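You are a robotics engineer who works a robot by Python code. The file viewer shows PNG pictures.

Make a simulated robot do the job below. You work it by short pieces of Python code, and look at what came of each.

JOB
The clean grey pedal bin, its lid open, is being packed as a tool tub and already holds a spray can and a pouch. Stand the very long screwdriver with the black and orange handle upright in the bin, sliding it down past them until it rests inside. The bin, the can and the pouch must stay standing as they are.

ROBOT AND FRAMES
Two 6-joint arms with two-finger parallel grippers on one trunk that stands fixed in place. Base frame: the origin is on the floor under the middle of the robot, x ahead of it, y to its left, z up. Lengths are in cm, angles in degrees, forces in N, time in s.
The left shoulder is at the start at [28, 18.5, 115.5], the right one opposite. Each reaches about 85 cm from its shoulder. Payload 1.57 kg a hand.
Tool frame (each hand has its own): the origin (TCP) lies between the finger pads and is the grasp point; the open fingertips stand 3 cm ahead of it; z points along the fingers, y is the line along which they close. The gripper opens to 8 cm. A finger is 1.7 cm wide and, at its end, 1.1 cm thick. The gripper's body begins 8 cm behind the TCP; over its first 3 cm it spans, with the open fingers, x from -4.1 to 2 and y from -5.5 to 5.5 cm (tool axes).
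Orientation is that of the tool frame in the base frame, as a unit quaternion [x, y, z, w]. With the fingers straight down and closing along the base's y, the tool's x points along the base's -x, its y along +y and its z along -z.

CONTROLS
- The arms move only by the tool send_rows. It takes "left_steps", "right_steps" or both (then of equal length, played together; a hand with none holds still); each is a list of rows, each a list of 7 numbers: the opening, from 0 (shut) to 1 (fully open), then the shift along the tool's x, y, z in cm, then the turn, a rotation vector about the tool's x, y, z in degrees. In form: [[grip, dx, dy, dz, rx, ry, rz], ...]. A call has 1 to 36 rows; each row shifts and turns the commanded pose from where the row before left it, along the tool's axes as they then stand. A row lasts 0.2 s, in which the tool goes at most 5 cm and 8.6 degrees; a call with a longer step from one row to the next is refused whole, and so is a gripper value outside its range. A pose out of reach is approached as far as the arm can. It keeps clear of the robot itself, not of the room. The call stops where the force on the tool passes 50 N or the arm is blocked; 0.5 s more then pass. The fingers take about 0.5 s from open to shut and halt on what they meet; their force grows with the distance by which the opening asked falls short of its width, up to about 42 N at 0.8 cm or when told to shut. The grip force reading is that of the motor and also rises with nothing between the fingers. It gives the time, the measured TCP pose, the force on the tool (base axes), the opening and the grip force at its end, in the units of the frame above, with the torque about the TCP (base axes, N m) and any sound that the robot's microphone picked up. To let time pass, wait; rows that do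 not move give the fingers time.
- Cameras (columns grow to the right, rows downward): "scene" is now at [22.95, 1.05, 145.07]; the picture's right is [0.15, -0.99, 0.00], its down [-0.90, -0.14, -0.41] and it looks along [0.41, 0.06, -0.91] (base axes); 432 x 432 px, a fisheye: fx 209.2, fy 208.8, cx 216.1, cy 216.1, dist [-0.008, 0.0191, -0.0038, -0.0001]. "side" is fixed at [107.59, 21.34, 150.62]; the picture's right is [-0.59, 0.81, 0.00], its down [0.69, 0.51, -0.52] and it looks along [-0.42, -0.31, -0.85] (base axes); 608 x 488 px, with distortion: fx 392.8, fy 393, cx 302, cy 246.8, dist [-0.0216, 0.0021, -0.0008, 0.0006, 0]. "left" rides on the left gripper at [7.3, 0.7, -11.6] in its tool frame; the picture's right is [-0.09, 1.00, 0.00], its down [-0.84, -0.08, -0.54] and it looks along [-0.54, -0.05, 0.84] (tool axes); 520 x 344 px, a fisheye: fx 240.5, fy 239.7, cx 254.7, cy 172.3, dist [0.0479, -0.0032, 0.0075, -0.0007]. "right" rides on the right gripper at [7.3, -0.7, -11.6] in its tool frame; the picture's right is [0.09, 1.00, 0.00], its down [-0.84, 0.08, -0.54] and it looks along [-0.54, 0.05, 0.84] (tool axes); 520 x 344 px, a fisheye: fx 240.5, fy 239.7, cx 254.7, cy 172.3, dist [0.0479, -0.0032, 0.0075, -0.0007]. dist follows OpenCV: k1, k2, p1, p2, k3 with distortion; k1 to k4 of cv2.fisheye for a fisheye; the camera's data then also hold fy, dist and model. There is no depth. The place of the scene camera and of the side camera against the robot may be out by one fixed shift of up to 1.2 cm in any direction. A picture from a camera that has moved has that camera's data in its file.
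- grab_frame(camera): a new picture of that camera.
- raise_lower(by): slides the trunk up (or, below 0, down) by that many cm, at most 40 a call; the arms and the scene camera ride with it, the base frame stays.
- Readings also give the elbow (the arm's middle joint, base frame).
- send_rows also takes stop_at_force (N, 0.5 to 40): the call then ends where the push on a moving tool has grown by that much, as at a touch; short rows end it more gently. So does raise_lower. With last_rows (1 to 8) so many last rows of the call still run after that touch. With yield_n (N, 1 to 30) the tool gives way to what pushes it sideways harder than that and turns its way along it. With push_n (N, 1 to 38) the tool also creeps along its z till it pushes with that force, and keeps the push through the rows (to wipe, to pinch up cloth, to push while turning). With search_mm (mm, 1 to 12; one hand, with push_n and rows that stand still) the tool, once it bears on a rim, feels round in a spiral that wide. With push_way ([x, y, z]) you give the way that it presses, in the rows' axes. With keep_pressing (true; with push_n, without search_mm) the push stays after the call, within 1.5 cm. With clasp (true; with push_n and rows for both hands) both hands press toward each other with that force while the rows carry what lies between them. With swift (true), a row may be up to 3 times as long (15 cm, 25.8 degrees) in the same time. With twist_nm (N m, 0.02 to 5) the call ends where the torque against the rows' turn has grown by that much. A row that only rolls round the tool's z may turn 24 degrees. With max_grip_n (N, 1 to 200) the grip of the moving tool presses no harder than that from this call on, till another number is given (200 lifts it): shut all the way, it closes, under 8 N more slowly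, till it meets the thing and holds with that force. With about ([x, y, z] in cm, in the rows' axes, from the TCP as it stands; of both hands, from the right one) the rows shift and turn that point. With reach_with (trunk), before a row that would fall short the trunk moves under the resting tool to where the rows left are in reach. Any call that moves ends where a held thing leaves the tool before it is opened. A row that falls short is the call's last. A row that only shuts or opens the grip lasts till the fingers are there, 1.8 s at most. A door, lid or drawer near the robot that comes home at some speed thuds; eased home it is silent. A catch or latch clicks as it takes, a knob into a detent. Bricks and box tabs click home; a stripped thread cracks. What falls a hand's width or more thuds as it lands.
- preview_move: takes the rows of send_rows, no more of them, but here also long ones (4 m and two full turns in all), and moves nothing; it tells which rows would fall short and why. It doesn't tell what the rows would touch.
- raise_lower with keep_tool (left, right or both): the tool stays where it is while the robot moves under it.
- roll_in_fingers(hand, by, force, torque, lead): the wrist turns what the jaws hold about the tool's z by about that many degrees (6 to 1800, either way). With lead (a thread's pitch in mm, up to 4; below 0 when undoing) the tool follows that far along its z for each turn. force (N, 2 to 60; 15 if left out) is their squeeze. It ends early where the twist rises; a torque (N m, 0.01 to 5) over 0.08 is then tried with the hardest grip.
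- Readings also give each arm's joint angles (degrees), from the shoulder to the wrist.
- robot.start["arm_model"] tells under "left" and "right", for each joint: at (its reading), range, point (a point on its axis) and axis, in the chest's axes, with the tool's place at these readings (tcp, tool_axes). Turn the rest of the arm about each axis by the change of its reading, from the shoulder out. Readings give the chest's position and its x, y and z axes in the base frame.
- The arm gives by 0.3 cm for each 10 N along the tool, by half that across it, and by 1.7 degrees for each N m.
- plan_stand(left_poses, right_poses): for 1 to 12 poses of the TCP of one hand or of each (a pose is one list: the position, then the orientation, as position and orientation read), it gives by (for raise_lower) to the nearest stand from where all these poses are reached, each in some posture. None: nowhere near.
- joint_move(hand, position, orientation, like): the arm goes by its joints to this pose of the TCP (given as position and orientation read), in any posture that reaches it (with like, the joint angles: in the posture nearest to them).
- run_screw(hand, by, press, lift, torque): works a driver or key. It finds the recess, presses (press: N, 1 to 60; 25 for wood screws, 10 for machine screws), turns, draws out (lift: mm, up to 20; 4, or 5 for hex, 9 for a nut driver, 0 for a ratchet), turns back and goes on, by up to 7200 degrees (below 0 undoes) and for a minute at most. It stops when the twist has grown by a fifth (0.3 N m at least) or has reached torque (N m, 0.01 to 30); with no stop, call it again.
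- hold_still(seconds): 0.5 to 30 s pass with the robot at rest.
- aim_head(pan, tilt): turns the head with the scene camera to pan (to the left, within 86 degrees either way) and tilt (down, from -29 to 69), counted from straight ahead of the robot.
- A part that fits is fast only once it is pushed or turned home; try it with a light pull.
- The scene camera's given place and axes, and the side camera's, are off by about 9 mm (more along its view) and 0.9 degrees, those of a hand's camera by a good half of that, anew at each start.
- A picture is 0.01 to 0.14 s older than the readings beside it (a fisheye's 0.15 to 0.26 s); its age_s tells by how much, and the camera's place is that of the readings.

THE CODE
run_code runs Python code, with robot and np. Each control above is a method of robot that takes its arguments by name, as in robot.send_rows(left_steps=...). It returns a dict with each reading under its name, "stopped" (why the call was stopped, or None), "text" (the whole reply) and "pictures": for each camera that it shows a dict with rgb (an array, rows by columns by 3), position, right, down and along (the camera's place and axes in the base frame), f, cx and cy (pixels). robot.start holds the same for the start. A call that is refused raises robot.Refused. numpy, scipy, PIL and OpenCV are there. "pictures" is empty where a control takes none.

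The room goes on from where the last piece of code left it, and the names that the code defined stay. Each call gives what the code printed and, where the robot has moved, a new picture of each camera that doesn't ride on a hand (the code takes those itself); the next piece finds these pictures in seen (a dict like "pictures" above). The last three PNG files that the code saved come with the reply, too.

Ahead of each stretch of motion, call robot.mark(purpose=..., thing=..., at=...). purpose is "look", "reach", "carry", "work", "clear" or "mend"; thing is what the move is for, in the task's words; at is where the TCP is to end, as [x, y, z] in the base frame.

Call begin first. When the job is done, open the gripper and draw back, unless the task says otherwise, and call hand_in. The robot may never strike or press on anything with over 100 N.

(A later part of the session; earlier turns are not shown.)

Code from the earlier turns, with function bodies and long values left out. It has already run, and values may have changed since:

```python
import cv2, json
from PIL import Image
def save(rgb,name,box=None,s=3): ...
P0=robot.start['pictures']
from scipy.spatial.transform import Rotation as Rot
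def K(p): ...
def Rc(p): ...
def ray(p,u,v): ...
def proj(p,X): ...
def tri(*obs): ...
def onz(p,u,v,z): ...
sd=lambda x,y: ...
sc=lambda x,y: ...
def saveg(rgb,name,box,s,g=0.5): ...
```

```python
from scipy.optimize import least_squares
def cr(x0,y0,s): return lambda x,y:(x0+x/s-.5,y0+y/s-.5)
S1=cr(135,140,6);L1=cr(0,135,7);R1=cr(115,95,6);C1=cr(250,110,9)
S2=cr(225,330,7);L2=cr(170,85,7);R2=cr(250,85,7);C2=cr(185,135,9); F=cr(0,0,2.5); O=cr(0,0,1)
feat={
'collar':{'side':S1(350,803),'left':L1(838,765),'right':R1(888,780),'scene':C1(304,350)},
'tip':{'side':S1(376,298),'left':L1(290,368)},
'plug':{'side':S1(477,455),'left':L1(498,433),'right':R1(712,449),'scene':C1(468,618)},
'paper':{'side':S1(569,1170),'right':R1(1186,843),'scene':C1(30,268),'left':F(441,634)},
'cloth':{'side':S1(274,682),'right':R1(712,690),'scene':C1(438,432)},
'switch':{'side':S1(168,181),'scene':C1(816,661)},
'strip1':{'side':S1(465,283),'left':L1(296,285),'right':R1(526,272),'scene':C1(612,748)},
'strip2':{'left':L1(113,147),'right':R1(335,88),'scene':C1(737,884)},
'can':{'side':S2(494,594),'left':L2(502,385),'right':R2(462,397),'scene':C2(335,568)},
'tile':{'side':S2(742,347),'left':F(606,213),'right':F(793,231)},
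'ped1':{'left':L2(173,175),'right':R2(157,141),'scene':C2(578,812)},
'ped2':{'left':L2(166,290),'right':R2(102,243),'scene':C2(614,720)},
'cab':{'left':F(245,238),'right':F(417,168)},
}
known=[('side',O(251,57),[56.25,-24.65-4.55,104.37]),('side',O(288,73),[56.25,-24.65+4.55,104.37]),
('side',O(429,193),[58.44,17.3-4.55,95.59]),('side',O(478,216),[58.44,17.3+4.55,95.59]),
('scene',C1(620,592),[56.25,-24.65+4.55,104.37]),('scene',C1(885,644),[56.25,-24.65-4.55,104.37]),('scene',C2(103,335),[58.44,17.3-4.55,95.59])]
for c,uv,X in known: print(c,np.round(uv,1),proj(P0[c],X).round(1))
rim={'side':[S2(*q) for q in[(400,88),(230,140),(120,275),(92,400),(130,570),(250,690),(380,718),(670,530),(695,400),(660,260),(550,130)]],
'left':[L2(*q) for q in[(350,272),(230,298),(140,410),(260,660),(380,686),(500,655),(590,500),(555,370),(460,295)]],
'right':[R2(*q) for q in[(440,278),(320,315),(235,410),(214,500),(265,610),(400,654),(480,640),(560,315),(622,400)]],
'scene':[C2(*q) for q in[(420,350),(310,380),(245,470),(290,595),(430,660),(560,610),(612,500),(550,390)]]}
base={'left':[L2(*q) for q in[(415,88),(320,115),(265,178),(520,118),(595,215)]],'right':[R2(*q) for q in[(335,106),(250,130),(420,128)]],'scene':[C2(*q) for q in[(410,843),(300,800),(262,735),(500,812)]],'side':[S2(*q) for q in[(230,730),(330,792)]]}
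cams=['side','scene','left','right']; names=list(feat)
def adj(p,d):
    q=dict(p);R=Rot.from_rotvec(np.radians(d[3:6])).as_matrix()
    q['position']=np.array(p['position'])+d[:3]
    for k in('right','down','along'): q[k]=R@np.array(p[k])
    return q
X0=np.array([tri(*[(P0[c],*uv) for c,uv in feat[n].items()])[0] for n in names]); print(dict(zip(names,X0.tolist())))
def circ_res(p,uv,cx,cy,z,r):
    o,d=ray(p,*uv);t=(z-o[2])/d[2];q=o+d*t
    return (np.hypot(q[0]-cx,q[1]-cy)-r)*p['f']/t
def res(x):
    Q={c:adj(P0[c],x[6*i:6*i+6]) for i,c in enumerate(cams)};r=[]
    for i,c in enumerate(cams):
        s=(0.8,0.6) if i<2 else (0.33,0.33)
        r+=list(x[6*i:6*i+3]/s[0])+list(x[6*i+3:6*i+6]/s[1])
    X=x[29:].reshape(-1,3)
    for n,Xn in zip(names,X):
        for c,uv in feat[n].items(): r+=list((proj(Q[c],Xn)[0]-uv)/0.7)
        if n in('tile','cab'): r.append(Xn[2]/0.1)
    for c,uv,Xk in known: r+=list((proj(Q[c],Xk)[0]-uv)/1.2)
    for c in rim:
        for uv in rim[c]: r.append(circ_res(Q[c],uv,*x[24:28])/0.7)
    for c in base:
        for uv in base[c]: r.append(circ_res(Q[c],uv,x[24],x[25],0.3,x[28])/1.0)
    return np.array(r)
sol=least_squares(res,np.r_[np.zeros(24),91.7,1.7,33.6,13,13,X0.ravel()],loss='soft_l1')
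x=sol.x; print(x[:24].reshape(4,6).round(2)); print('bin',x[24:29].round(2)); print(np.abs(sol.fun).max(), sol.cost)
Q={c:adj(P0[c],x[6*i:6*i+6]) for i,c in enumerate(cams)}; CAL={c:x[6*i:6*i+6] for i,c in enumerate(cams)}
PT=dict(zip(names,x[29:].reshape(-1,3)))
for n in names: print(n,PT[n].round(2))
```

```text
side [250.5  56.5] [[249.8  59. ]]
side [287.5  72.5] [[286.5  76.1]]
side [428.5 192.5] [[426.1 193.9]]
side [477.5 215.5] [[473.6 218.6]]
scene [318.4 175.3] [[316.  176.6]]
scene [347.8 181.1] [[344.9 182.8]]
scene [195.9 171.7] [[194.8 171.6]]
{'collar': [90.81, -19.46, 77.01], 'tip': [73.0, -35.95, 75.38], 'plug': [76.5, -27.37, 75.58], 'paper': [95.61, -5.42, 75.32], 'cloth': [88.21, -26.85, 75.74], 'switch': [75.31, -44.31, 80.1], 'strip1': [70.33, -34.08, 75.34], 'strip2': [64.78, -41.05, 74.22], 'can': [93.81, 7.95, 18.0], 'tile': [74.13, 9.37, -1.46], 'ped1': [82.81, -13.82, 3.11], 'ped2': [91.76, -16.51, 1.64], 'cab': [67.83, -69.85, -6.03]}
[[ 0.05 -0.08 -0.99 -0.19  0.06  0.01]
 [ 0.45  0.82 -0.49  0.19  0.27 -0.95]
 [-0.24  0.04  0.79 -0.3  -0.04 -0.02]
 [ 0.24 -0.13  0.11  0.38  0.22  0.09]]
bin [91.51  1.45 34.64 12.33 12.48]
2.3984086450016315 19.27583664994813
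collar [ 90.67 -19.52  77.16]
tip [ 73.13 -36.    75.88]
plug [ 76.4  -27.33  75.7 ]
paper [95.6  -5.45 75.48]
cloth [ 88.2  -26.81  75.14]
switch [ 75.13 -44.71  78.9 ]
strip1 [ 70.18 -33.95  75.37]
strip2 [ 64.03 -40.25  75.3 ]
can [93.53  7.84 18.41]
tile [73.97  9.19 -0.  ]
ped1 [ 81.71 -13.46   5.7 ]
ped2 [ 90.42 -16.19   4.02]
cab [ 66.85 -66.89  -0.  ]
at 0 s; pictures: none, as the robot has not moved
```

```python
print('pouch end',tri((Q['side'],*S2(402,495)),(Q['left'],*L2(390,370)),(Q['right'],*R2(362,362)),(Q['scene'],*C2(418,603))))
for z in (12,15): print(z,[onz(Q['side'],*S2(*q),z) for q in[(268,265),(402,495)]])
print('pouch base',[onz(Q['side'],*S2(*q),2) for q in[(285,365),(300,420),(350,475),(400,500)]])
fl=[S2(*q) for q in[(400,292),(500,302),(590,362),(640,460),(240,385),(195,460),(184,560),(340,300)]]
s=least_squares(lambda x:[circ_res(Q['side'],uv,*x,11.7) for uv in fl],[91.5,1.45,2]);print('floor',s.x,s.fun.round(1))
s=least_squares(lambda x:[circ_res(Q['side'],uv,91.51,1.45,*x) for uv in fl],[2,11.7]);print('floor',s.x,s.fun.round(1))
inr=[S2(*q) for q in[(400,108),(240,152),(135,280),(105,400),(145,570),(255,670),(380,697),(645,525),(672,400),(642,265),(540,147)]]
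s=least_squares(lambda x:[circ_res(Q['side'],uv,x[0],x[1],34.6,x[2]) for uv in inr],[91.5,1.45,11.7]);print('inner rim',s.x,s.fun.round(1))
print('edge',[onz(Q['side'],*S1(*q),75.3) for q in[(470,122),(530,175),(545,300),(570,680),(605,1250)]],onz(Q['side'],243,480,75.3))
print('butt',tri((Q['side'],*S1(338,1117)),(Q['scene'],*C1(160,225)),(Q['right'],*R1(1022,912))))
for nm,q,z in[('butt',(338,1117),77.2),('thick',(340,1040),77.1),('neck',(348,880),76.85),('collar',(350,810),76.8),('tip',(376,298),75.8)]: print(nm,onz(Q['side'],*S1(*q),z))
print('lid',tri((Q['side'],*S2(615,600)),(Q['left'],*L2(640,880))), onz(Q['side'],*S2(870,400),47),onz(Q['side'],*S2(300,865),47))
u=np.array([90.6-73.13,-19.5+36,0]);u/=np.linalg.norm(u);Z=np.array([0,0,1.]);n=np.cross(Z,u);print(u,n)
def frame(z,y):
    z=np.array(z,float);z/=np.linalg.norm(z);y=np.array(y,float);y=y-z*(y@z);y/=np.linalg.norm(y)
    return Rot.from_matrix(np.array([np.cross(y,z),y,z]).T)
for pitch in(45,20,0,-15,-25):
    a=np.radians(pitch);R=frame(-np.sin(a)*u-np.cos(a)*Z,n)
    for nm,pt in(('thick',[96.5,-14,76.9]),('neck',[92.6,-17.6,76.9])):
        p=np.array(pt)-2.1*R.apply([0,0,1]);pose=[list(map(float,np.r_[p,R.as_quat()]))]
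        out=[]
        for kw in('left_poses','right_poses'):
            try: out.append(robot.plan_stand(**{kw:pose})['text'][:110])
            except robot.Refused as e: out.append(str(e))
        print(pitch,nm,out)
```

```text
pouch end (array([92.51,  1.22, 16.64]), [0.48, 0.42, 0.24, 0.16])
12 [array([ 87.31, -10.98,  12.  ]), array([91.94,  1.02, 12.  ])]
15 [array([ 87.76, -10.28,  15.  ]), array([92.28,  1.46, 15.  ])]
pouch base [array([89.32, -9.33,  2.  ]), array([91.01, -6.96,  2.  ]), array([91.61, -3.19,  2.  ]), array([91.05, -0.38,  2.  ])]
floor [91.63935787  1.2997569   3.73617303] [-0.3  0.   0.2 -0.2 -0.5  0.2  0.1  0.5]
floor [ 4.02547781 11.66858756] [-0.4 -0.3 -0.2 -0.7 -0.2  0.6  0.6  0.6]
inner rim [91.585453    1.35242381 11.55517924] [ 0.   0.4 -0.4 -0.4  0.3  0.2 -0.1  0.1 -0.2 -0.2  0.3]
edge [array([ 63.43, -40.07,  75.3 ]), array([ 64.16, -35.91,  75.3 ]), array([ 68.85, -30.79,  75.3 ]), array([ 81.69, -17.89,  75.3 ]), array([96.92, -2.76, 75.3 ])] [112.81  12.86  75.3 ]
butt (array([ 99.03, -12.26,  76.61]), [0.06, 0.19, 0.24])
butt [ 99.05 -11.96  77.2 ]
thick [ 97.1  -13.83  77.1 ]
neck [ 92.71 -17.88  76.85]
collar [ 90.71 -19.76  76.8 ]
tip [ 73.09 -36.05  75.8 ]
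lid (array([96.07, 15.23, 60.74]), [0.02, 0.02]) [83.36 17.75 47.  ] [107.24  10.65  47.  ]
[0.72700161 0.68663575 0.        ] [-0.68663575  0.72700161  0.        ]
45 thick ['by: None', 'by: None']
45 neck ['by: None', 'by: None']
20 thick ['by: None', 'by: None']
20 neck ['by: None', 'by: None']
0 thick ['by: None', 'by: None']
0 neck ['by: None', 'by: None']
-15 thick ['by: None', 'by: None']
-15 neck ['by: None', 'by: None']
-25 thick ['by: None', 'by: None']
-25 neck ['by: None', 'by: -10.0']
at 0 s; pictures: scene, side
```

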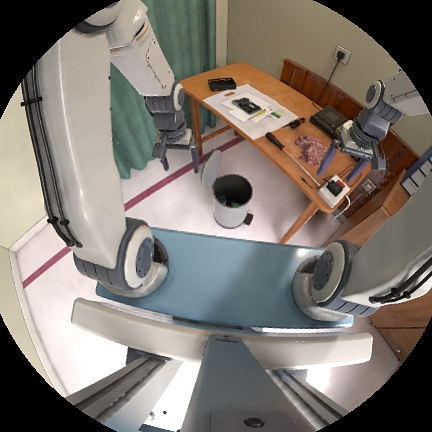

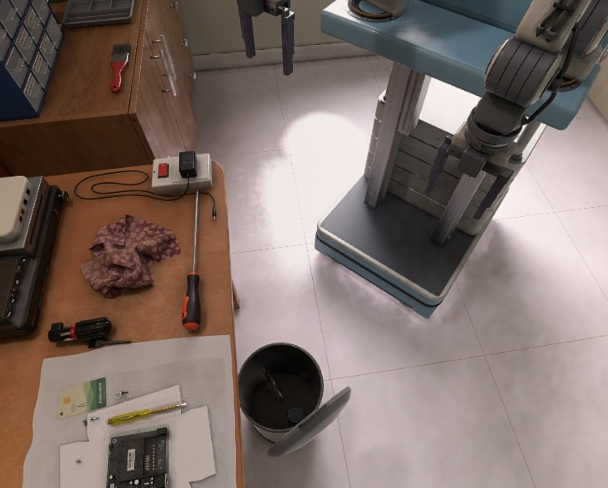

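```python
from scipy.interpolate import CubicSpline, PchipInterpolator
from scipy.spatial.transform import Slerp, RotationSpline
AM=robot.start['arm_model']
def fk(h,q,cz,pts=False):
    m=AM[h];R=np.eye(3);t=np.zeros(3);P=[]
    for i in range(7):
        ax=np.array(m['axis'][i]);p=np.array(m['point'][i]);P.append(R@p+t)
        if np.linalg.norm(ax)<.5: continue
        Ri=Rot.from_rotvec(ax/np.linalg.norm(ax)*np.radians(q[i]-m['at'][i])).as_matrix()
        t=t+R@(p-Ri@p);R=R@Ri
    c=np.array([28.0,0,cz])
    T=R@np.array(m['tcp'])+t+c;Rt=Rot.from_matrix(R@np.array(m['tool_axes']).T)
    return (T,Rt,np.array(P)+c) if pts else (T,Rt)
def ik(h,p,R,cz,q0):
    idx=[0,1,3,4,5,6];rg=np.array(AM[h]['range'])[idx]
    def f(x):
        q=np.zeros(7);q[idx]=x;T,Rt=fk(h,q,cz);return np.r_[T-p,30*(Rt*R.inv()).as_rotvec()]
    s=least_squares(f,np.clip(np.array(q0)[idx],rg[:,0]+.01,rg[:,1]-.01),bounds=(rg[:,0],rg[:,1]));q=np.zeros(7);q[idx]=s.x
    return q,np.linalg.norm(s.fun)
def pose(r,h): return np.array(r[h+'_position'],float),Rot.from_quat(r[h+'_orientation'])
def to_rows(p0,R0,seq):
    rows=[];p,R=p0,R0
    for g,p1,R1 in seq:
        d=R.inv().apply(p1-p);rv=np.degrees((R.inv()*R1).as_rotvec())
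        rows.append([float(g)]+[round(float(v),4) for v in np.r_[d,rv]]);p,R=p1,R1
    return rows
def lim(rows):
    a=np.array(rows);return len(a),np.linalg.norm(a[:,1:4],axis=1).max().round(2),np.linalg.norm(a[:,4:],axis=1).max().round(2)
def ease(t): 
    t=np.clip(t,0,1);return 0.5-0.5*np.cos(np.pi*t)
def slerp(R0,R1,s): return R0*Rot.from_rotvec(s*(R0.inv()*R1).as_rotvec())
def bez(P,s):
    P=[np.array(p,float) for p in P]
    while len(P)>1: P=[(1-s)*a+s*b for a,b in zip(P[:-1],P[1:])]
    return P[0]
last=robot.start
for pitch in(25,30,35):
  for cz in(115.5,105.5,100):
    a=np.radians(pitch);Rg=frame(np.sin(a)*u-np.cos(a)*Z,n);pg=np.array([92.7,-17.8,76.85])-2.1*Rg.apply([0,0,1])
    q,e=ik('right',pg,Rg,cz,last['right_joint angles']);print(pitch,cz,q.round(0),round(e,2))
    q,e=ik('right',pg+8*Z,Rg,cz,last['right_joint angles']);print('   up',q.round(0),round(e,2))
```

```text
25 115.5 [  6.  84.   0.  46.  32.  37. -74.] 0.0
   up [  6.  72.   0.  56.  31.  39. -71.] 0.0
25 105.5 [  6.  70.   0.  57.  30.  41. -70.] 0.0
   up [  6.  61.   0.  59.  26.  47. -66.] 0.0
25 100 [  6.  63.   0.  59.  27.  45. -67.] 0.0
   up [  6.  56.   0.  57.  24.  53. -62.] 0.0
30 115.5 [  8.  83.   0.  52.  44.  34. -86.] 0.0
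   up [  8.  71.   0.  61.  42.  36. -83.] 0.0
30 105.5 [  8.  68.   0.  62.  41.  37. -82.] 0.0
   up [  8.  59.   0.  64.  35.  42. -75.] 0.0
30 100 [  8.  62.   0.  64.  37.  40. -77.] 0.0
   up [  8.  54.   0.  63.  32.  48. -70.] 0.0
35 115.5 [   9.   83.    0.   55.   58.   33. -100.] 0.0
   up [  9.  70.   0.  65.  54.  34. -96.] 0.0
35 105.5 [  9.  68.   0.  66.  53.  35. -94.] 0.0
   up [  9.  58.   0.  69.  46.  40. -86.] 0.0
35 100 [  9.  61.   0.  69.  48.  38. -88.] 0.0
   up [  9.  53.   0.  68.  41.  44. -79.] 0.0
at 0 s; pictures: none, as the robot has not moved
```

```python
cz=103.5
a=np.radians(28);Rg=frame(np.sin(a)*u-np.cos(a)*Z,n)
neck=np.array([92.7,-17.85,76.85]);pg=neck-2.1*Rg.apply([0,0,1])
b0=np.array([97.1-73.1,-13.8+36.05,77.1-75.8]);b0/=np.linalg.norm(b0)
bt=Rg.inv().apply(b0);nt=np.array([0,0,2.1])   # butt direction and neck in the right tool frame
def minrot(a,b):
    c=np.cross(a,b);return Rot.from_rotvec(c/np.linalg.norm(c)*np.arctan2(np.linalg.norm(c),a@b))
qg,_=ik('right',pg,Rg,cz,last['right_joint angles']);print(qg.round())
for b,butt in(([0,.7,.7],[73,9,101]),([-.1,.6,.8],[73,7,102]),([0,.75,.6],[74,9,99])):
    b=np.array(b)/np.linalg.norm(b);butt=np.array(butt,float)
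    Rh=minrot(b0,b)*Rg;ph=butt-9*b-Rh.apply(nt)
    print('b',b.round(2),'zR',Rh.apply([0,0,1]).round(2),'xR',Rh.apply([1,0,0]).round(2),'rot',np.degrees((Rh*Rg.inv()).magnitude()).round(),'tip',(butt-36*b).round(1))
    q=qg
    for s in np.linspace(0,1,6):
        q,e=ik('right',pg+(ph-pg)*s,slerp(Rg,Rh,s),cz,q);print('  R',q.round(),round(e,2))
    print(fk('right',q,cz,True)[2][[3,5]].round())
    RL=frame(-b,[0,1,0]);pL=butt-3*b
    q=last['left_joint angles'];p0,R0=pose(last,'left');p0=p0-12*Z
    for s in np.linspace(0,1,4):
        q,e=ik('left',p0+(pL+8*b-p0)*s,slerp(R0,RL,s),cz,q);print('  L',q.round(),round(e,2))
    q,e=ik('left',pL,RL,cz,q);print('  L',q.round(),round(e,2))
bf=np.array([-.2,.04,.98]);RF=frame(-bf,[0.15,1,0])
for c in(85,78,70):
  for z in(36,55,72):
    q,e=ik('left',np.array([81.5,3,z]),RF,c,last['left_joint angles']);print(c,z,q.round(),round(e,2))
```

```text
[  7.  66.   0.  61.  35.  39. -76.]
b [0.   0.71 0.71] zR [ 0.32  0.9  -0.29] xR [ 0.17 -0.35 -0.92] rot 59.0 tip [ 73.  -16.5  75.5]
  R [  7.  66.   0.  61.  35.  39. -76.] 0.0
  R [   7.   56.    0.   81.   60.   36. -107.] 0.0
  R [   7.   49.    0.   96.   80.   40. -133.] 0.0
  R [   6.   44.    0.  106.   91.   49. -150.] 0.0
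  R [   4.   40.    0.  114.   97.   58. -163.] 0.0
  R [   2.   37.    0.  120.  100.   68. -172.] 0.34
[[ 51. -19. 127.]
 [ 65. -20. 102.]]
  L [ -2.  19.   0. 134.   0.  27.   2.] 0.0
  L [  5.  18.   0. 121.  21.  45. -21.] 0.0
  L [ 10.  22.   0. 106.  34.  63. -28.] 0.0
  L [ 12.  28.   0.  89.  45.  79. -28.] 0.0
  L [  5.  31.   0.  97.  50.  68. -32.] 0.0
b [-0.1  0.6  0.8] zR [ 0.31  0.94 -0.12] xR [ 0.27 -0.21 -0.94] rot 69.0 tip [ 76.6 -14.5  73.3]
  R [  7.  66.   0.  61.  35.  39. -76.] 0.0
  R [   8.   56.    0.   82.   64.   37. -111.] 0.0
  R [   9.   51.    0.   95.   85.   44. -139.] 0.0
  R [   8.   47.    0.  105.   95.   55. -157.] 0.0
  R [   7.   45.    0.  112.   99.   67. -170.] 0.0
  R [   5.   44.    0.  112.   97.   78. -172.] 2.35
[[ 53. -21. 125.]
 [ 68. -22.  99.]]
  L [ -2.  19.   0. 134.   0.  27.   2.] 0.0
  L [  2.  15.   0. 123.  19.  42. -17.] 0.0
  L [  5.  16.   0. 109.  30.  56. -24.] 0.0
  L [  7.  20.   0.  95.  41.  68. -26.] 0.0
  L [  0.  25.   0. 100.  45.  57. -29.] 0.0
b [0.   0.78 0.62] zR [ 0.28  0.87 -0.4 ] xR [ 0.14 -0.45 -0.88] rot 56.0 tip [ 74.  -19.1  76.5]
  R [  7.  66.   0.  61.  35.  39. -76.] 0.0
  R [   7.   57.    0.   80.   57.   36. -103.] 0.0
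  R [   7.   50.    0.   93.   74.   40. -127.] 0.0
  R [   6.   45.    0.  102.   84.   47. -144.] 0.0
  R [   4.   41.    0.  110.   90.   54. -156.] 0.0
  R [   2.   37.    0.  116.   93.   62. -166.] 0.0
[[ 51. -19. 127.]
 [ 67. -20. 103.]]
  L [ -2.  19.   0. 134.   0.  27.   2.] 0.0
  L [  6.  20.   0. 120.  25.  45. -25.] 0.0
  L [ 12.  25.   0. 105.  38.  63. -34.] 0.0
  L [ 15.  34.   0.  89.  50.  80. -34.] 0.0
  L [  7.  36.   0.  96.  56.  70. -38.] 0.0
85 36 [-17.  91.   0.  57.  -3.  20.  11.] 0.0
85 55 [-17.  61.   0.  81.  -2.  26.  10.] 0.0
85 72 [-17.  42.   0.  81.  -2.  45.   9.] 0.0
78 36 [-17.  79.   0.  70.  -3.  20.  11.] 0.0
78 55 [-17.  52.   0.  83.  -2.  33.  10.] 0.0
78 72 [-17.  38.   0.  75.  -1.  56.   9.] 0.0
70 36 [-17.  66.   0.  79.  -3.  23.  10.] 0.0
70 55 [-17.  44.   0.  82.  -2.  43.   9.] 0.0
70 72 [-17.  35.   0.  63.  -1.  70.   8.] 0.0
at 0 s; pictures: none, as the robot has not moved
```

```python
for b,butt in(([0,.72,.69],[73,9,101]),([.2,.72,.66],[74,7,101]),([.2,.8,.55],[74,7,98])):
  b=np.array(b)/np.linalg.norm(b);butt=np.array(butt,float)
  for spin in(-30,-15,0,15,30):
    Rh=Rot.from_rotvec(b*np.radians(spin))*minrot(b0,b)*Rg;ph=butt-9*b-Rh.apply(nt)
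    q=qg
    for s in np.linspace(0,1,6): q,e=ik('right',pg+(ph-pg)*s,slerp(Rg,Rh,s),cz,q)
    print(b.round(2),spin,'zR',Rh.apply([0,0,1]).round(2),'rot',np.degrees((Rh*Rg.inv()).magnitude()).round(),q.round(),round(e,2),fk('right',q,cz,True)[2][5].round())
  RL=frame(-b,[0,1,0]);q,e=ik('left',butt+5*b,RL,cz,[10,25,0,95,40,70,-28]);print('  L',q.round(),round(e,2),'tip',(butt-36*b).round(1))
```

```text
[0.   0.72 0.69] -30 zR [ 0.69  0.71 -0.11] rot 65.0 [  -2.   26.    0.  124.  112.   55. -172.] 12.21 [ 63. -17. 108.]
[0.   0.72 0.69] -15 zR [ 0.52  0.82 -0.23] rot 61.0 [   0.   31.    0.  122.  106.   61. -172.] 6.02 [ 64. -19. 105.]
[0.   0.72 0.69] 0 zR [ 0.31  0.9  -0.31] rot 59.0 [   2.   37.    0.  120.   99.   67. -172.] 0.0 [ 65. -20. 102.]
[0.   0.72 0.69] 15 zR [ 0.09  0.93 -0.35] rot 61.0 [   3.   41.    0.  106.   81.   72. -150.] 0.0 [ 71. -20. 103.]
[0.   0.72 0.69] 30 zR [-0.15  0.93 -0.34] rot 65.0 [   2.   48.    0.   91.   68.   82. -133.] 0.0 [ 77. -20. 103.]
  L [ 13.  29.   0.  90.  46.  79. -29.] 0.0 tip [ 73.  -17.   76.1]
[0.2  0.72 0.66] -30 zR [ 0.79  0.57 -0.21] rot 56.0 [  -3.   17.    0.  133.  121.   46. -172.] 11.17 [ 59. -17. 110.]
[0.2  0.72 0.66] -15 zR [ 0.63  0.71 -0.31] rot 51.0 [  -1.   24.    0.  131.  115.   54. -172.] 5.07 [ 60. -18. 107.]
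[0.2  0.72 0.66] 0 zR [ 0.43  0.82 -0.37] rot 48.0 [   2.   30.    0.  128.  106.   61. -169.] 0.0 [ 62. -20. 104.]
[0.2  0.72 0.66] 15 zR [ 0.21  0.9  -0.39] rot 51.0 [   5.   35.    0.  116.   86.   66. -147.] 0.0 [ 67. -22. 105.]
[0.2  0.72 0.66] 30 zR [-0.02  0.93 -0.36] rot 56.0 [   5.   43.    0.  101.   72.   77. -130.] 0.0 [ 73. -22. 104.]
  L [ 9. 40.  0. 72. 43. 93. -9.] 0.0 tip [ 66.8 -19.   77.2]
[0.2  0.81 0.55] -30 zR [ 0.75  0.58 -0.33] rot 53.0 [  -4.   19.    0.  130.  114.   41. -172.] 10.1 [ 60. -17. 110.]
[0.2  0.81 0.55] -15 zR [ 0.57  0.69 -0.43] rot 46.0 [  -1.   25.    0.  130.  110.   48. -172.] 3.86 [ 61. -18. 107.]
[0.2  0.81 0.55] 0 zR [ 0.37  0.79 -0.5 ] rot 44.0 [   2.   30.    0.  125.   97.   54. -162.] 0.0 [ 63. -20. 105.]
[0.2  0.81 0.55] 15 zR [ 0.14  0.85 -0.51] rot 46.0 [   4.   36.    0.  112.   77.   62. -139.] 0.0 [ 69. -21. 105.]
[0.2  0.81 0.55] 30 zR [-0.09  0.88 -0.47] rot 53.0 [   4.   44.    0.   97.   65.   75. -122.] 0.0 [ 74. -22. 104.]
  L [ 12.  44.   0.  75.  49.  92. -14.] 0.0 tip [ 66.7 -22.1  78. ]
at 0 s; pictures: none, as the robot has not moved
```

```python
robot.mark(purpose="reach",thing="very long screwdriver",at=[float(v) for v in pg.round(1)])
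last=robot.raise_lower(by=-12);print(last['text'])
p0,R0=pose(last,'right');zg=Rg.apply([0,0,1])
ppre=pg-4*zg+2.5*Z
N=13;seq=[]
for i in range(1,N+1):
    s=ease(i/N);seq.append((1-0.4*s,bez([p0,p0+[14,2,0],ppre-5*zg+2*Z,ppre],s),slerp(R0,Rg,s)))
rows=to_rows(p0,R0,seq);print(lim(rows))
pv=robot.preview_move(right_steps=rows);print(pv['text'])
```

```text
time: 2.1
left_position: [58.47, 17.36, 86.58]
left_orientation: [0.0, 1.0, -0.001, 0.001]
left_force: [0.4, 0.1, 0.0]
left_torque: [-0.01, -0.01, -0.01]
left_grip_width: 7.99
left_finger_force: 0.1
left_joint angles: [-2.2, 18.9, 0.0, 134.0, 0.1, 27.0, 2.2]
left_elbow: [42.02, 17.97, 133.52]
right_position: [56.45, -24.64, 95.36]
right_orientation: [0.0, 1.0, 0.0, 0.0]
right_force: [0.2, 0.0, -0.1]
right_torque: [0.0, 0.0, -0.01]
right_grip_width: 8.02
right_finger_force: 0.0
right_joint angles: [12.1, 4.2, 0.0, 130.9, 0.0, 44.9, -12.1]
right_elbow: [33.71, -19.51, 136.12]
trunk travel left (down, up): [-63.0, 36.0]
chest position: [28.01, 0.06, 103.48]
chest axes: [[1.0, 0.0, -0.0001], [0.0, 1.0, 0.0], [0.0001, 0.0, 1.0]]
head pan, tilt: [8.6, 65.6]
(13, np.float64(5.15), np.float64(6.18))
every row is in reach
at 2 s; pictures: scene, side
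```

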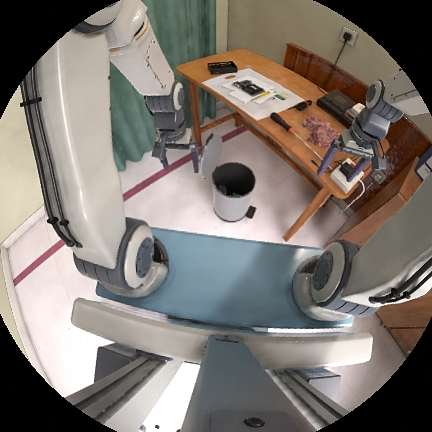

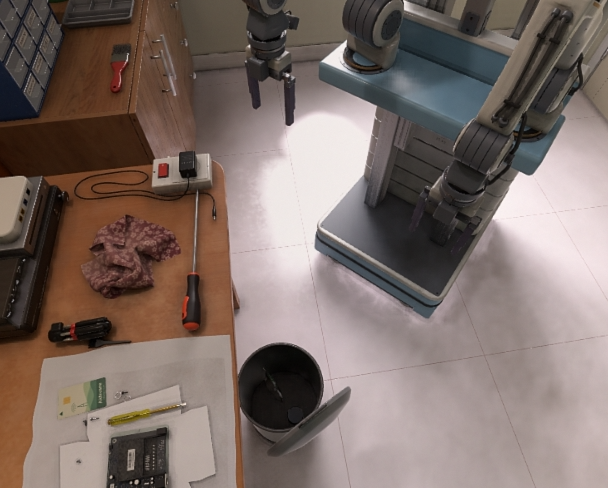

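```python
N=14;seq=[]
for i in range(1,N+1):
    s=ease(i/N);seq.append((1-0.4*s,bez([p0,p0+[14,2,0],ppre-5*zg+2*Z,ppre],s),slerp(R0,Rg,s)))
rows=to_rows(p0,R0,seq);print(lim(rows))
last=robot.send_rows(right_steps=rows)
def show(r,h):
    print(r['stopped'],r['time'],{k[len(h)+1:]:v for k,v in r.items() if k.startswith(h+'_')})
show(last,'right');print(ppre,Rg.as_quat())
def grab(c): return robot.grab_frame(camera=c)['pictures'][c]
def calhand(p,h,R):
    d=CAL[h];Rs=Rot.from_quat(robot.start[h+'_orientation']);D=R*Rs.inv()
    return adj(p,np.r_[D.apply(d[:3]),D.apply(d[3:])])
def over(p,name,pts=(),box=None,s=3,g=1.0,lines=()):
    a=((np.asarray(p['rgb'])/255.)**g*255).astype(np.uint8)
    if box is None: box=(0,0,a.shape[1],a.shape[0])
    im=Image.fromarray(a).crop(box);im=np.array(im.resize((int(im.width*s),int(im.height*s)),Image.LANCZOS))
    T=lambda X:((proj(p,X)+.5-box[:2])*s).round().astype(int)
    for X in pts: cv2.circle(im,tuple(map(int,T(X)[0])),4,(0,255,0),1)
    for L in lines: cv2.polylines(im,[T(L).astype(np.int32)],False,(0,255,255),1)
    Image.fromarray(im).save(name)
pr1=grab('right');pr1c=calhand(pr1,'right',pose(last,'right')[1])
over(pr1c,'a.png',[neck,[90.71,-19.76,76.8],[97.1,-13.83,77.1],[99.05,-11.96,77.2],[85,-25,76.5]],None,2.6,0.8)
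ps=adj(grab('side'),CAL['side']);pp,RR=pose(last,'right')
over(ps,'b.png',[pp+RR.apply([0,y,3]) for y in(-2.95,2.95)]+[neck],(120,170,290,350),6,0.8)
```

```text
(14, np.float64(4.75), np.float64(5.7))
None 5.6 {'position': [90.47, -19.93, 84.33], 'orientation': [-0.357, 0.903, 0.088, 0.223], 'force': [0.0, -0.6, 0.4], 'torque': [-0.01, 0.0, 0.04], 'grip_width': 4.82, 'finger_force': 0.0, 'joint angles': [8.8, 57.4, 0.0, 67.5, 33.2, 42.1, -74.5], 'elbow': [57.49, -22.84, 118.19]}
[ 90.61802984 -19.81637135  84.73598032] [-0.35848349  0.90164482  0.08937997  0.2248053 ]
at 6 s; pictures: scene, side, a.png, b.png
```

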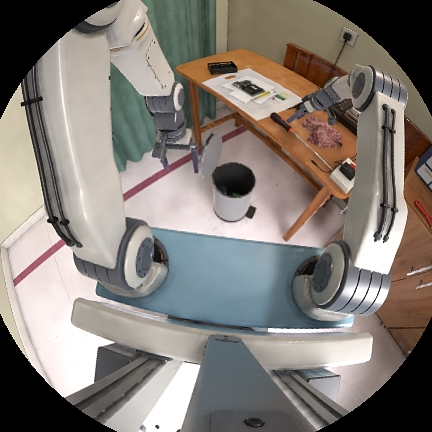

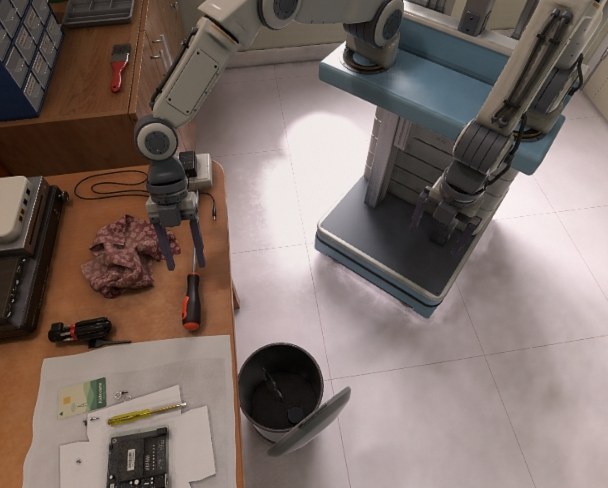

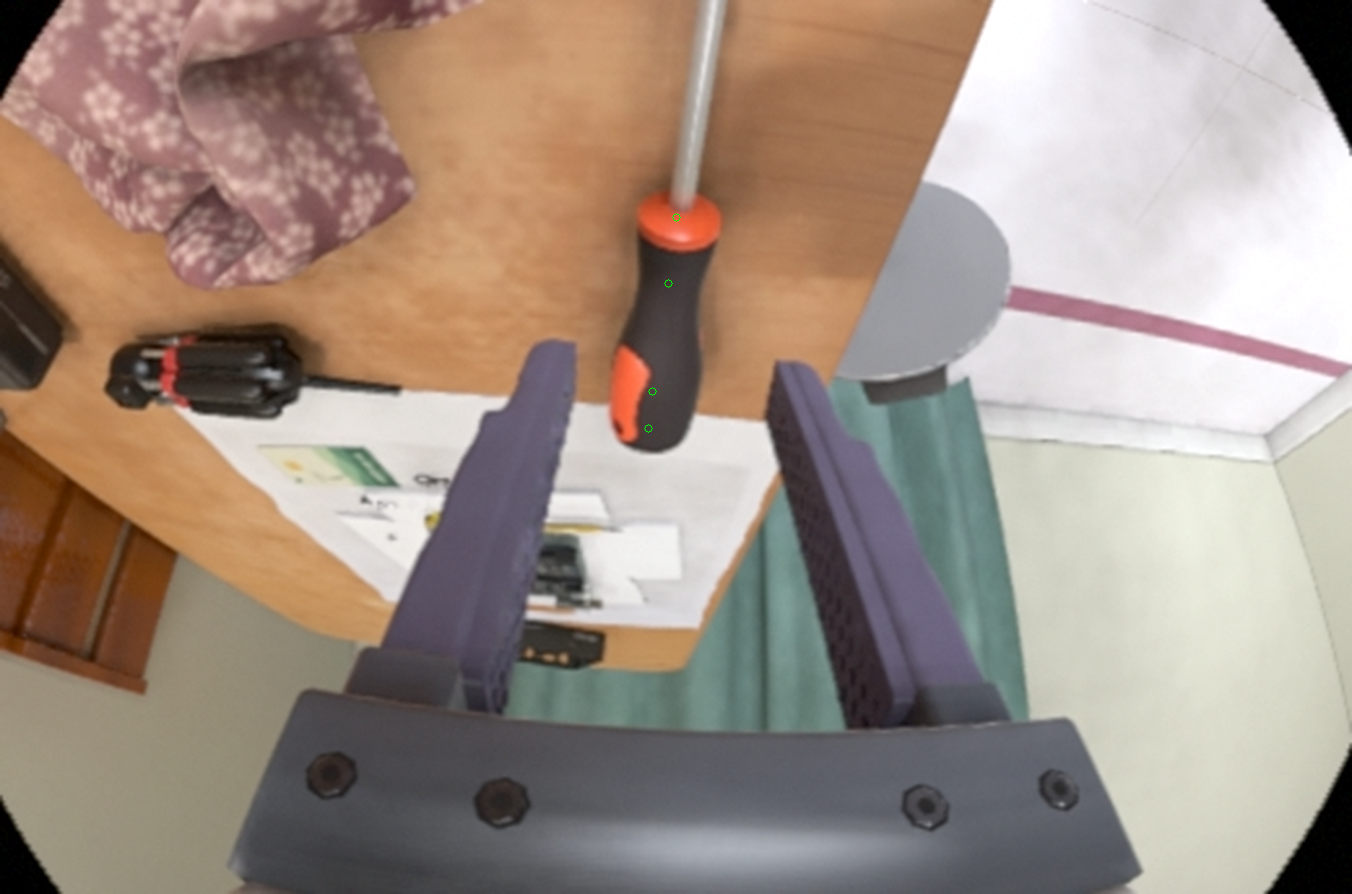

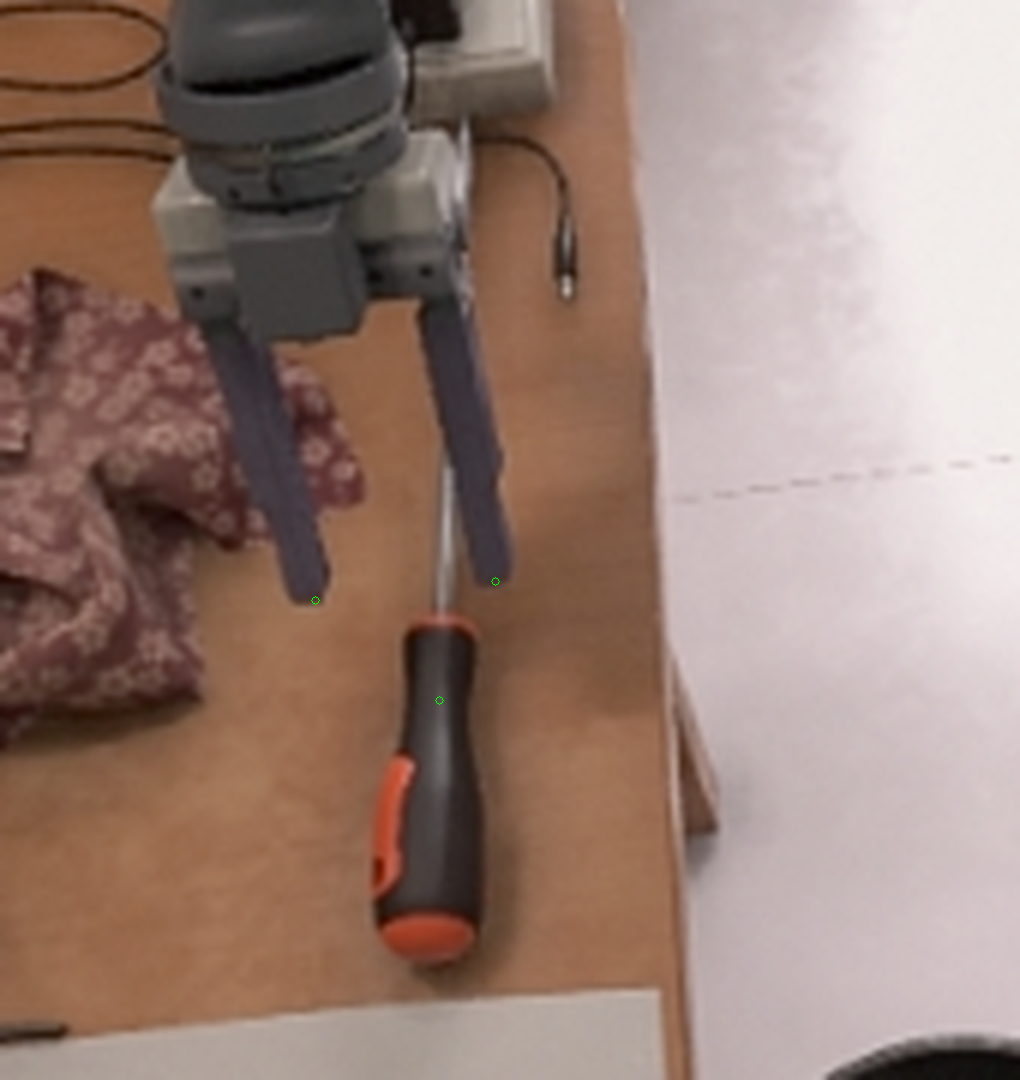

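```python
A=cr(0,0,2.6)
print(proj(pr1c,[pp+RR.apply([x,y,3]) for y in(-2.41,2.41) for x in (.6,-.6)])*2.6+1.3)
print('collar',tri((pr1c,*A(679,221)),(Q['side'],*S1(350,810))))
print('collar',tri((pr1c,*A(679,221)),(Q['left'],*L1(841,767))))
print('cloth',tri((pr1c,*A(476,3)),(Q['side'],*S1(274,682))))
print('cloth2',tri((pr1c,*A(414,192)),(Q['side'],*S1(112,880))))
print('small tip',tri((pr1c,*A(400,389)),(ps,*cr(120,170,6)(68,1030))))
for nm,q,z in[('shaft',(712,3),76.5),('collar',(679,221),76.8),('neck',(671,283),76.85),('thick',(655,392),77.1)]:
    X=onz(pr1c,*A(*q),z);print(nm,X,'lateral',((X-neck)@n).round(2))
for nm,a_,b_,z in[('collar',(638,217),(721,223),76.8),('neck',(638,280),(704,286),76.85),('thick',(611,388),(700,394),77.1)]:
    print(nm,np.linalg.norm(onz(pr1c,*A(*a_),z)-onz(pr1c,*A(*b_),z)))
```

```text
[[576.1185451  340.82597065]
 [574.76177437 382.50483251]
 [762.60273039 356.97733464]
 [754.99645392 397.44507677]]
collar (array([ 90.71, -19.67,  76.93]), [0.04, 0.04])
collar (array([ 90.91, -19.48,  76.78]), [0.13, 0.13])
cloth (array([ 89.12, -27.06,  76.21]), [1.15, 1.15])
cloth2 (array([ 97.29, -25.48,  75.13]), [0.02, 0.02])
small tip (array([108.1 , -20.01,  75.35]), [0.02, 0.02])
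shaft [ 85.87 -24.05  76.5 ] lateral 0.18
collar [ 90.75 -19.57  76.8 ] lateral 0.09
neck [ 92.64 -17.78  76.85] lateral 0.09
thick [ 97.03 -13.74  77.1 ] lateral 0.01
collar 2.460731598529181
neck 2.1717504460687906
thick 3.5709522539513223
at 6 s; pictures: none, as the robot has not moved
```

```python
p0,R0=pose(last,'right');pg=neck-2.05*zg
N=6;seq=[(0.6-0.1*ease(i/N),bez([p0,p0+2.5*zg,pg+1.5*Z,pg],ease(i/N)),slerp(R0,Rg,ease(i/N))) for i in range(1,N+1)]
rows=to_rows(p0,R0,seq);print(lim(rows),pg)
last=robot.send_rows(right_steps=rows,stop_at_force=6);show(last,'right')
pn,_=pose(last,'right')
if last['stopped'] is None and np.linalg.norm(pn-pg)<0.6:
    last=robot.send_rows(right_steps=[[0,0,0,0,0,0,0]]);show(last,'right')
pr2=calhand(grab('right'),'right',pose(last,'right')[1])
over(pr2,'a.png',[neck],None,2.6,0.8)
ps=adj(grab('side'),CAL['side']);over(ps,'b.png',[neck],(120,170,290,350),6,0.8)
```

```text
(6, np.float64(1.63), np.float64(0.09)) [ 92.00032151 -18.51082972  78.66004257]
None 8.6 {'position': [92.0, -18.45, 78.91], 'orientation': [-0.359, 0.901, 0.089, 0.226], 'force': [-0.6, -1.0, -0.3], 'torque': [0.02, 0.01, -0.01], 'grip_width': 4.06, 'finger_force': 0.1, 'joint angles': [7.2, 66.0, 0.0, 61.4, 35.0, 39.3, -75.4], 'elbow': [59.29, -22.29, 113.53]}
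None 9.1 {'position': [92.01, -18.43, 78.91], 'orientation': [-0.359, 0.901, 0.089, 0.226], 'force': [0.7, 1.1, 1.0], 'mean force': [0.22, 0.26, -0.23], 'torque': [0.0, 0.04, 0.02], 'grip_width': 2.28, 'finger_force': 41.4, 'joint angles': [7.2, 66.0, 0.0, 61.3, 35.0, 39.4, -75.5], 'elbow': [59.29, -22.29, 113.53]}
at 9 s; pictures: scene, side, a.png, b.png
```

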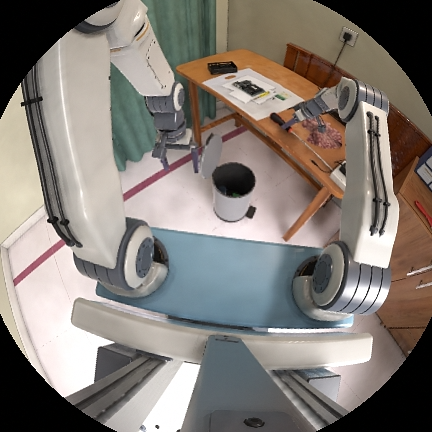

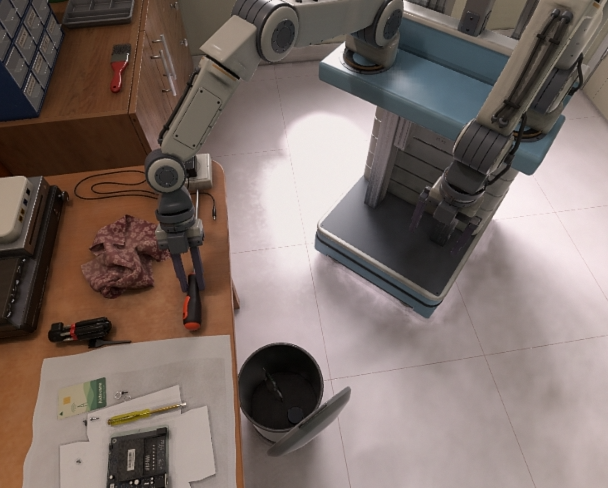

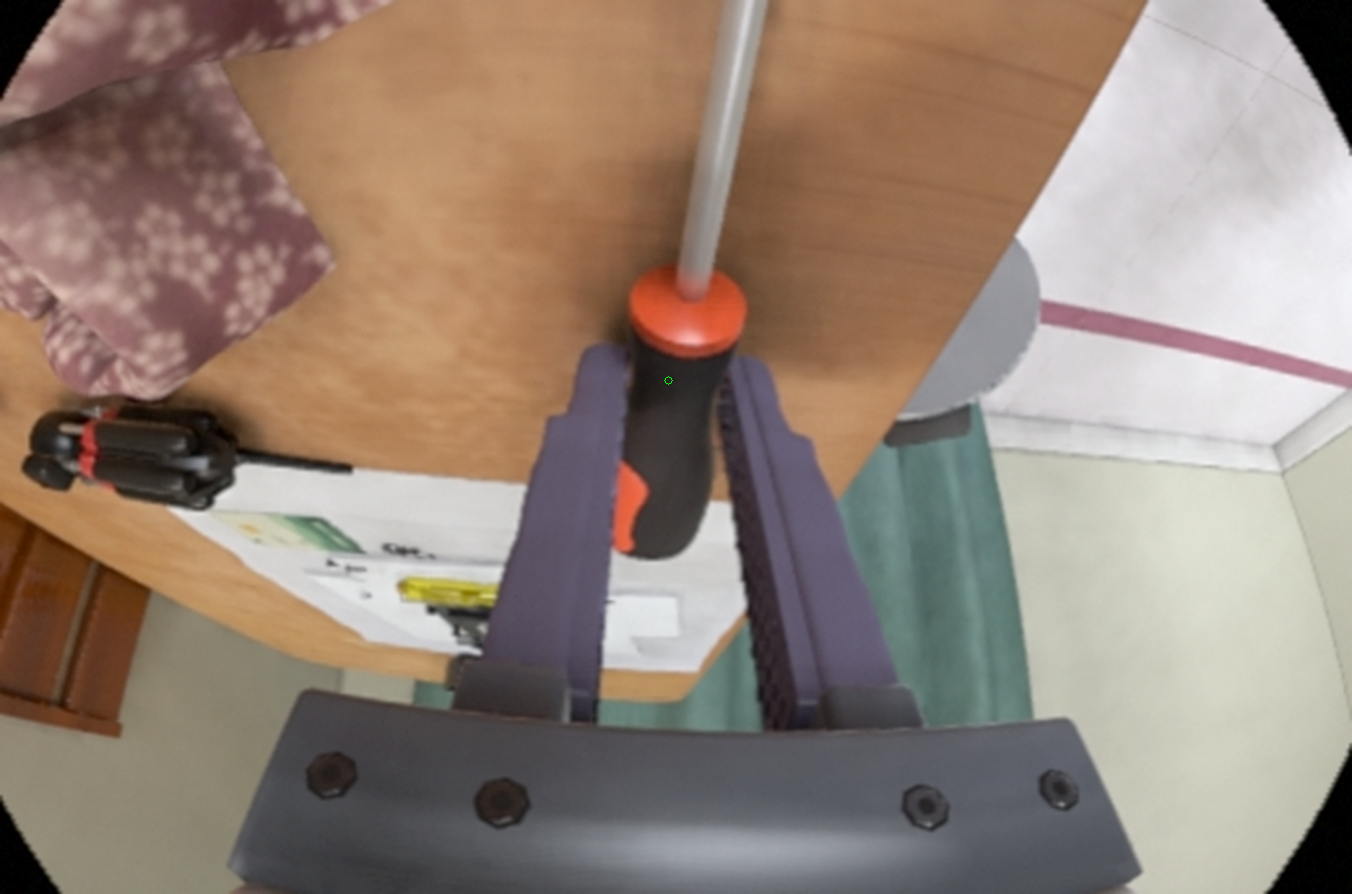

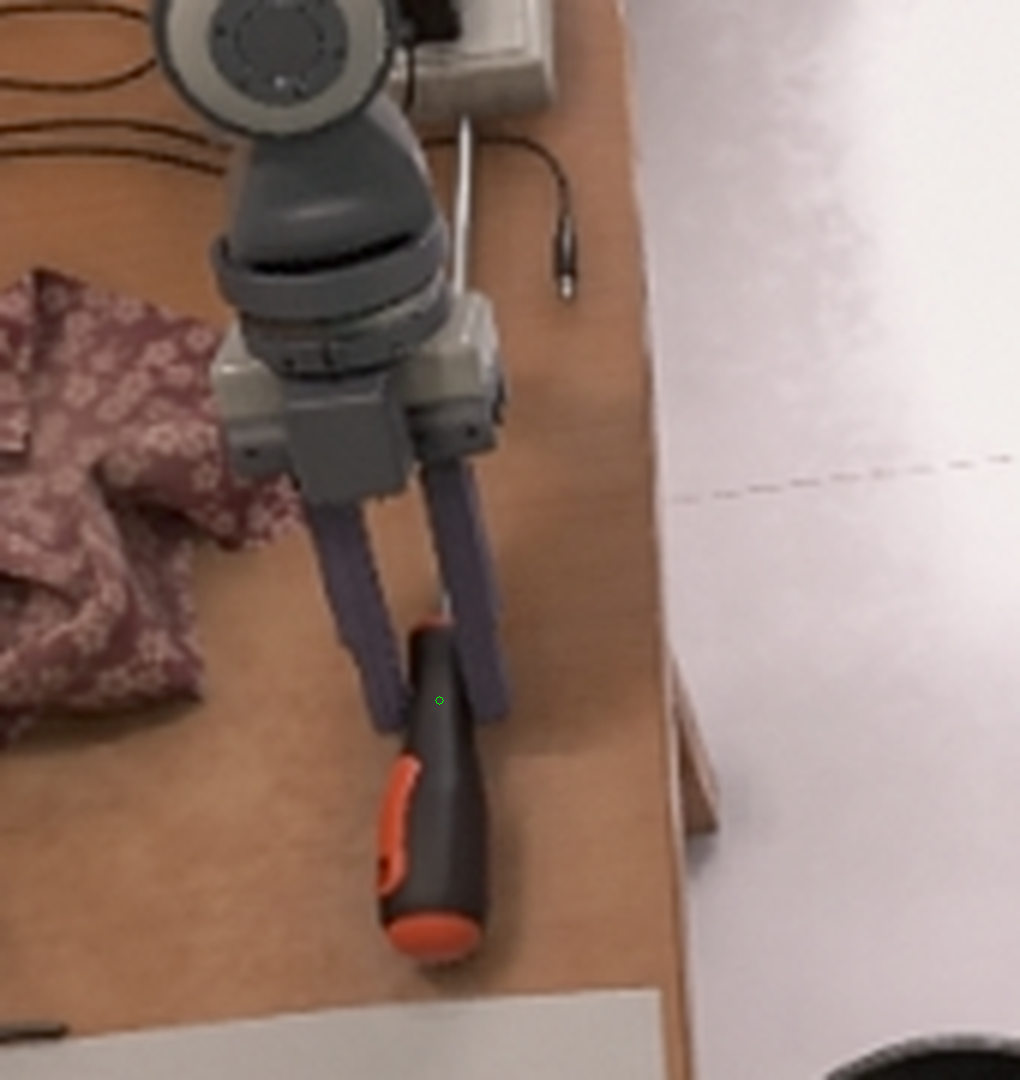

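```python
pR0,RR0=pose(last,'right');pL0,RL0=pose(last,'left');cz=last['chest position'][2]
tipW=np.array([73.09,-36.05,75.8]);buttW=np.array([99.3,-11.55,77.2]);
b0=(buttW-tipW);Ls=np.linalg.norm(b0);b0/=Ls
# in the right tool frame; the axis lies midway between the pads
tipT=RR0.inv().apply(tipW-pR0);buttT=RR0.inv().apply(buttW-pR0);print(Ls,tipT.round(2),buttT.round(2))
b=np.array([.1,.74,.66]);b/=np.linalg.norm(b);buttH=np.array([74,7,102.5])
Rh=Rot.from_rotvec(b*np.radians(12))*minrot(b0,b)*RR0;ph=buttH-Rh.apply(buttT)
RLh=frame(-b,[0,1,0]);pLpre=buttH+6.5*b
N=20;sR=[];sL=[];q=last['right_joint angles'];ql=last['left_joint angles']
for i in range(1,N+1):
    t=i/N;s=ease(t)
    p=bez([pR0,pR0+[0.3,0.8,14],ph+[8,-7,0],ph],s);R=slerp(RR0,Rh,ease((t-.22)/.78))
    sl=ease((t-.15)/.85)
    pl=bez([pL0,pL0+[4,2,12],pLpre+5*b,pLpre],sl);Rl=slerp(RL0,RLh,sl)
    sR.append((0,p,R));sL.append((1-0.25*sl,pl,Rl))
    tp=p+R.apply(tipT);q,e=ik('right',p,R,cz,q);ql,el=ik('left',pl,Rl,cz,ql)
    bt_=p+R.apply(buttT)
    print(i,p.round(1),'tip',tp.round(1),'out',((tp-[81.7,-17.9,0])@np.array([-.705,.709,0])).round(1),q.round(),round(e,1),'| L',round(el,1),np.linalg.norm(bt_-(pl+Rl.apply([0,0,3]))).round(1))
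rR=to_rows(pR0,RR0,sR);rL=to_rows(pL0,RL0,sL);print(lim(rR),lim(rL))
print(robot.preview_move(right_steps=rR,left_steps=rL)['text'])
```

```text
35.90507067253871 [24.27  0.21 -9.44] [-8.03 -0.01  6.23]
1 [ 92.  -18.4  79.2] tip [ 73.1 -36.   76.1] out -6.8 [  7.  66.   0.  62.  35.  39. -75.] 0.0 | L 0.0 50.4
2 [ 92.  -18.4  79.9] tip [ 73.1 -36.   76.8] out -6.7 [  7.  65.   0.  62.  34.  40. -75.] 0.0 | L 0.0 50.3
3 [ 92.  -18.2  81.1] tip [ 73.  -35.8  78. ] out -6.6 [  7.  63.   0.  62.  34.  41. -74.] 0.0 | L 0.0 50.1
4 [ 91.8 -18.   82.7] tip [ 72.9 -35.6  79.6] out -6.3 [  7.  61.   0.  64.  33.  41. -73.] 0.0 | L 0.0 49.6
5 [ 91.4 -17.6  84.5] tip [ 72.6 -35.2  81.3] out -5.8 [  7.  59.   0.  65.  33.  42. -72.] 0.0 | L 0.0 48.8
6 [ 90.8 -17.   86.4] tip [ 72.2 -34.9  82.8] out -5.3 [  6.  56.   0.  68.  34.  43. -73.] 0.0 | L 0.0 47.4
7 [ 89.9 -16.2  88.4] tip [ 71.8 -34.4  84.1] out -4.8 [  6.  52.   0.  71.  37.  43. -77.] 0.0 | L 0.0 45.2
8 [ 88.7 -15.1  90.2] tip [ 71.4 -33.9  84.9] out -4.1 [  6.  49.   0.  76.  41.  43. -82.] 0.0 | L 0.0 42.1
9 [ 87.2 -13.9  92. ] tip [ 71.  -33.1  85.3] out -3.2 [  7.  45.   0.  81.  46.  44. -88.] 0.0 | L 0.0 38.2
10 [ 85.5 -12.4  93.4] tip [ 70.6 -32.2  85.3] out -2.2 [  7.  42.   0.  86.  52.  45. -96.] 0.0 | L 0.0 33.7
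11 [ 83.6 -10.9  94.7] tip [ 70.2 -31.   84.9] out -1.1 [   7.   39.    0.   91.   59.   47. -104.] 0.0 | L 0.0 28.8
12 [81.7 -9.3 95.6] tip [ 69.9 -29.5  84.3] out 0.1 [   7.   36.    0.   96.   64.   50. -112.] 0.0 | L 0.0 23.7
13 [79.8 -7.7 96.4] tip [ 69.8 -27.9  83.4] out 1.3 [   7.   35.    0.  100.   69.   53. -120.] 0.0 | L 0.0 18.9
14 [78.  -6.2 96.9] tip [ 69.7 -26.2  82.4] out 2.5 [   6.   34.    0.  104.   74.   56. -127.] 0.0 | L 0.0 14.5
15 [76.4 -4.9 97.2] tip [ 69.8 -24.5  81.4] out 3.7 [   6.   34.    0.  106.   77.   59. -133.] 0.0 | L 0.0 10.8
16 [75.1 -3.8 97.4] tip [ 69.9 -23.   80.5] out 4.7 [   6.   34.    0.  109.   79.   62. -138.] 0.0 | L 0.0 8.0
17 [74.1 -2.9 97.4] tip [ 70.1 -21.6  79.7] out 5.6 [   6.   34.    0.  110.   81.   64. -142.] 0.0 | L 0.0 5.9
18 [73.3 -2.3 97.5] tip [ 70.3 -20.5  79.2] out 6.2 [   5.   34.    0.  111.   82.   66. -145.] 0.0 | L 0.0 4.5
19 [72.9 -1.9 97.5] tip [ 70.4 -19.9  78.8] out 6.6 [   5.   35.    0.  112.   82.   67. -147.] 0.0 | L 0.0 3.7
20 [72.7 -1.8 97.5] tip [ 70.4 -19.7  78.7] out 6.7 [   5.   35.    0.  112.   82.   68. -147.] 0.0 | L 0.0 3.5
(20, np.float64(2.73), np.float64(5.42)) (20, np.float64(3.26), np.float64(4.48))
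every row is in reach
at 9 s; pictures: scene, side
```

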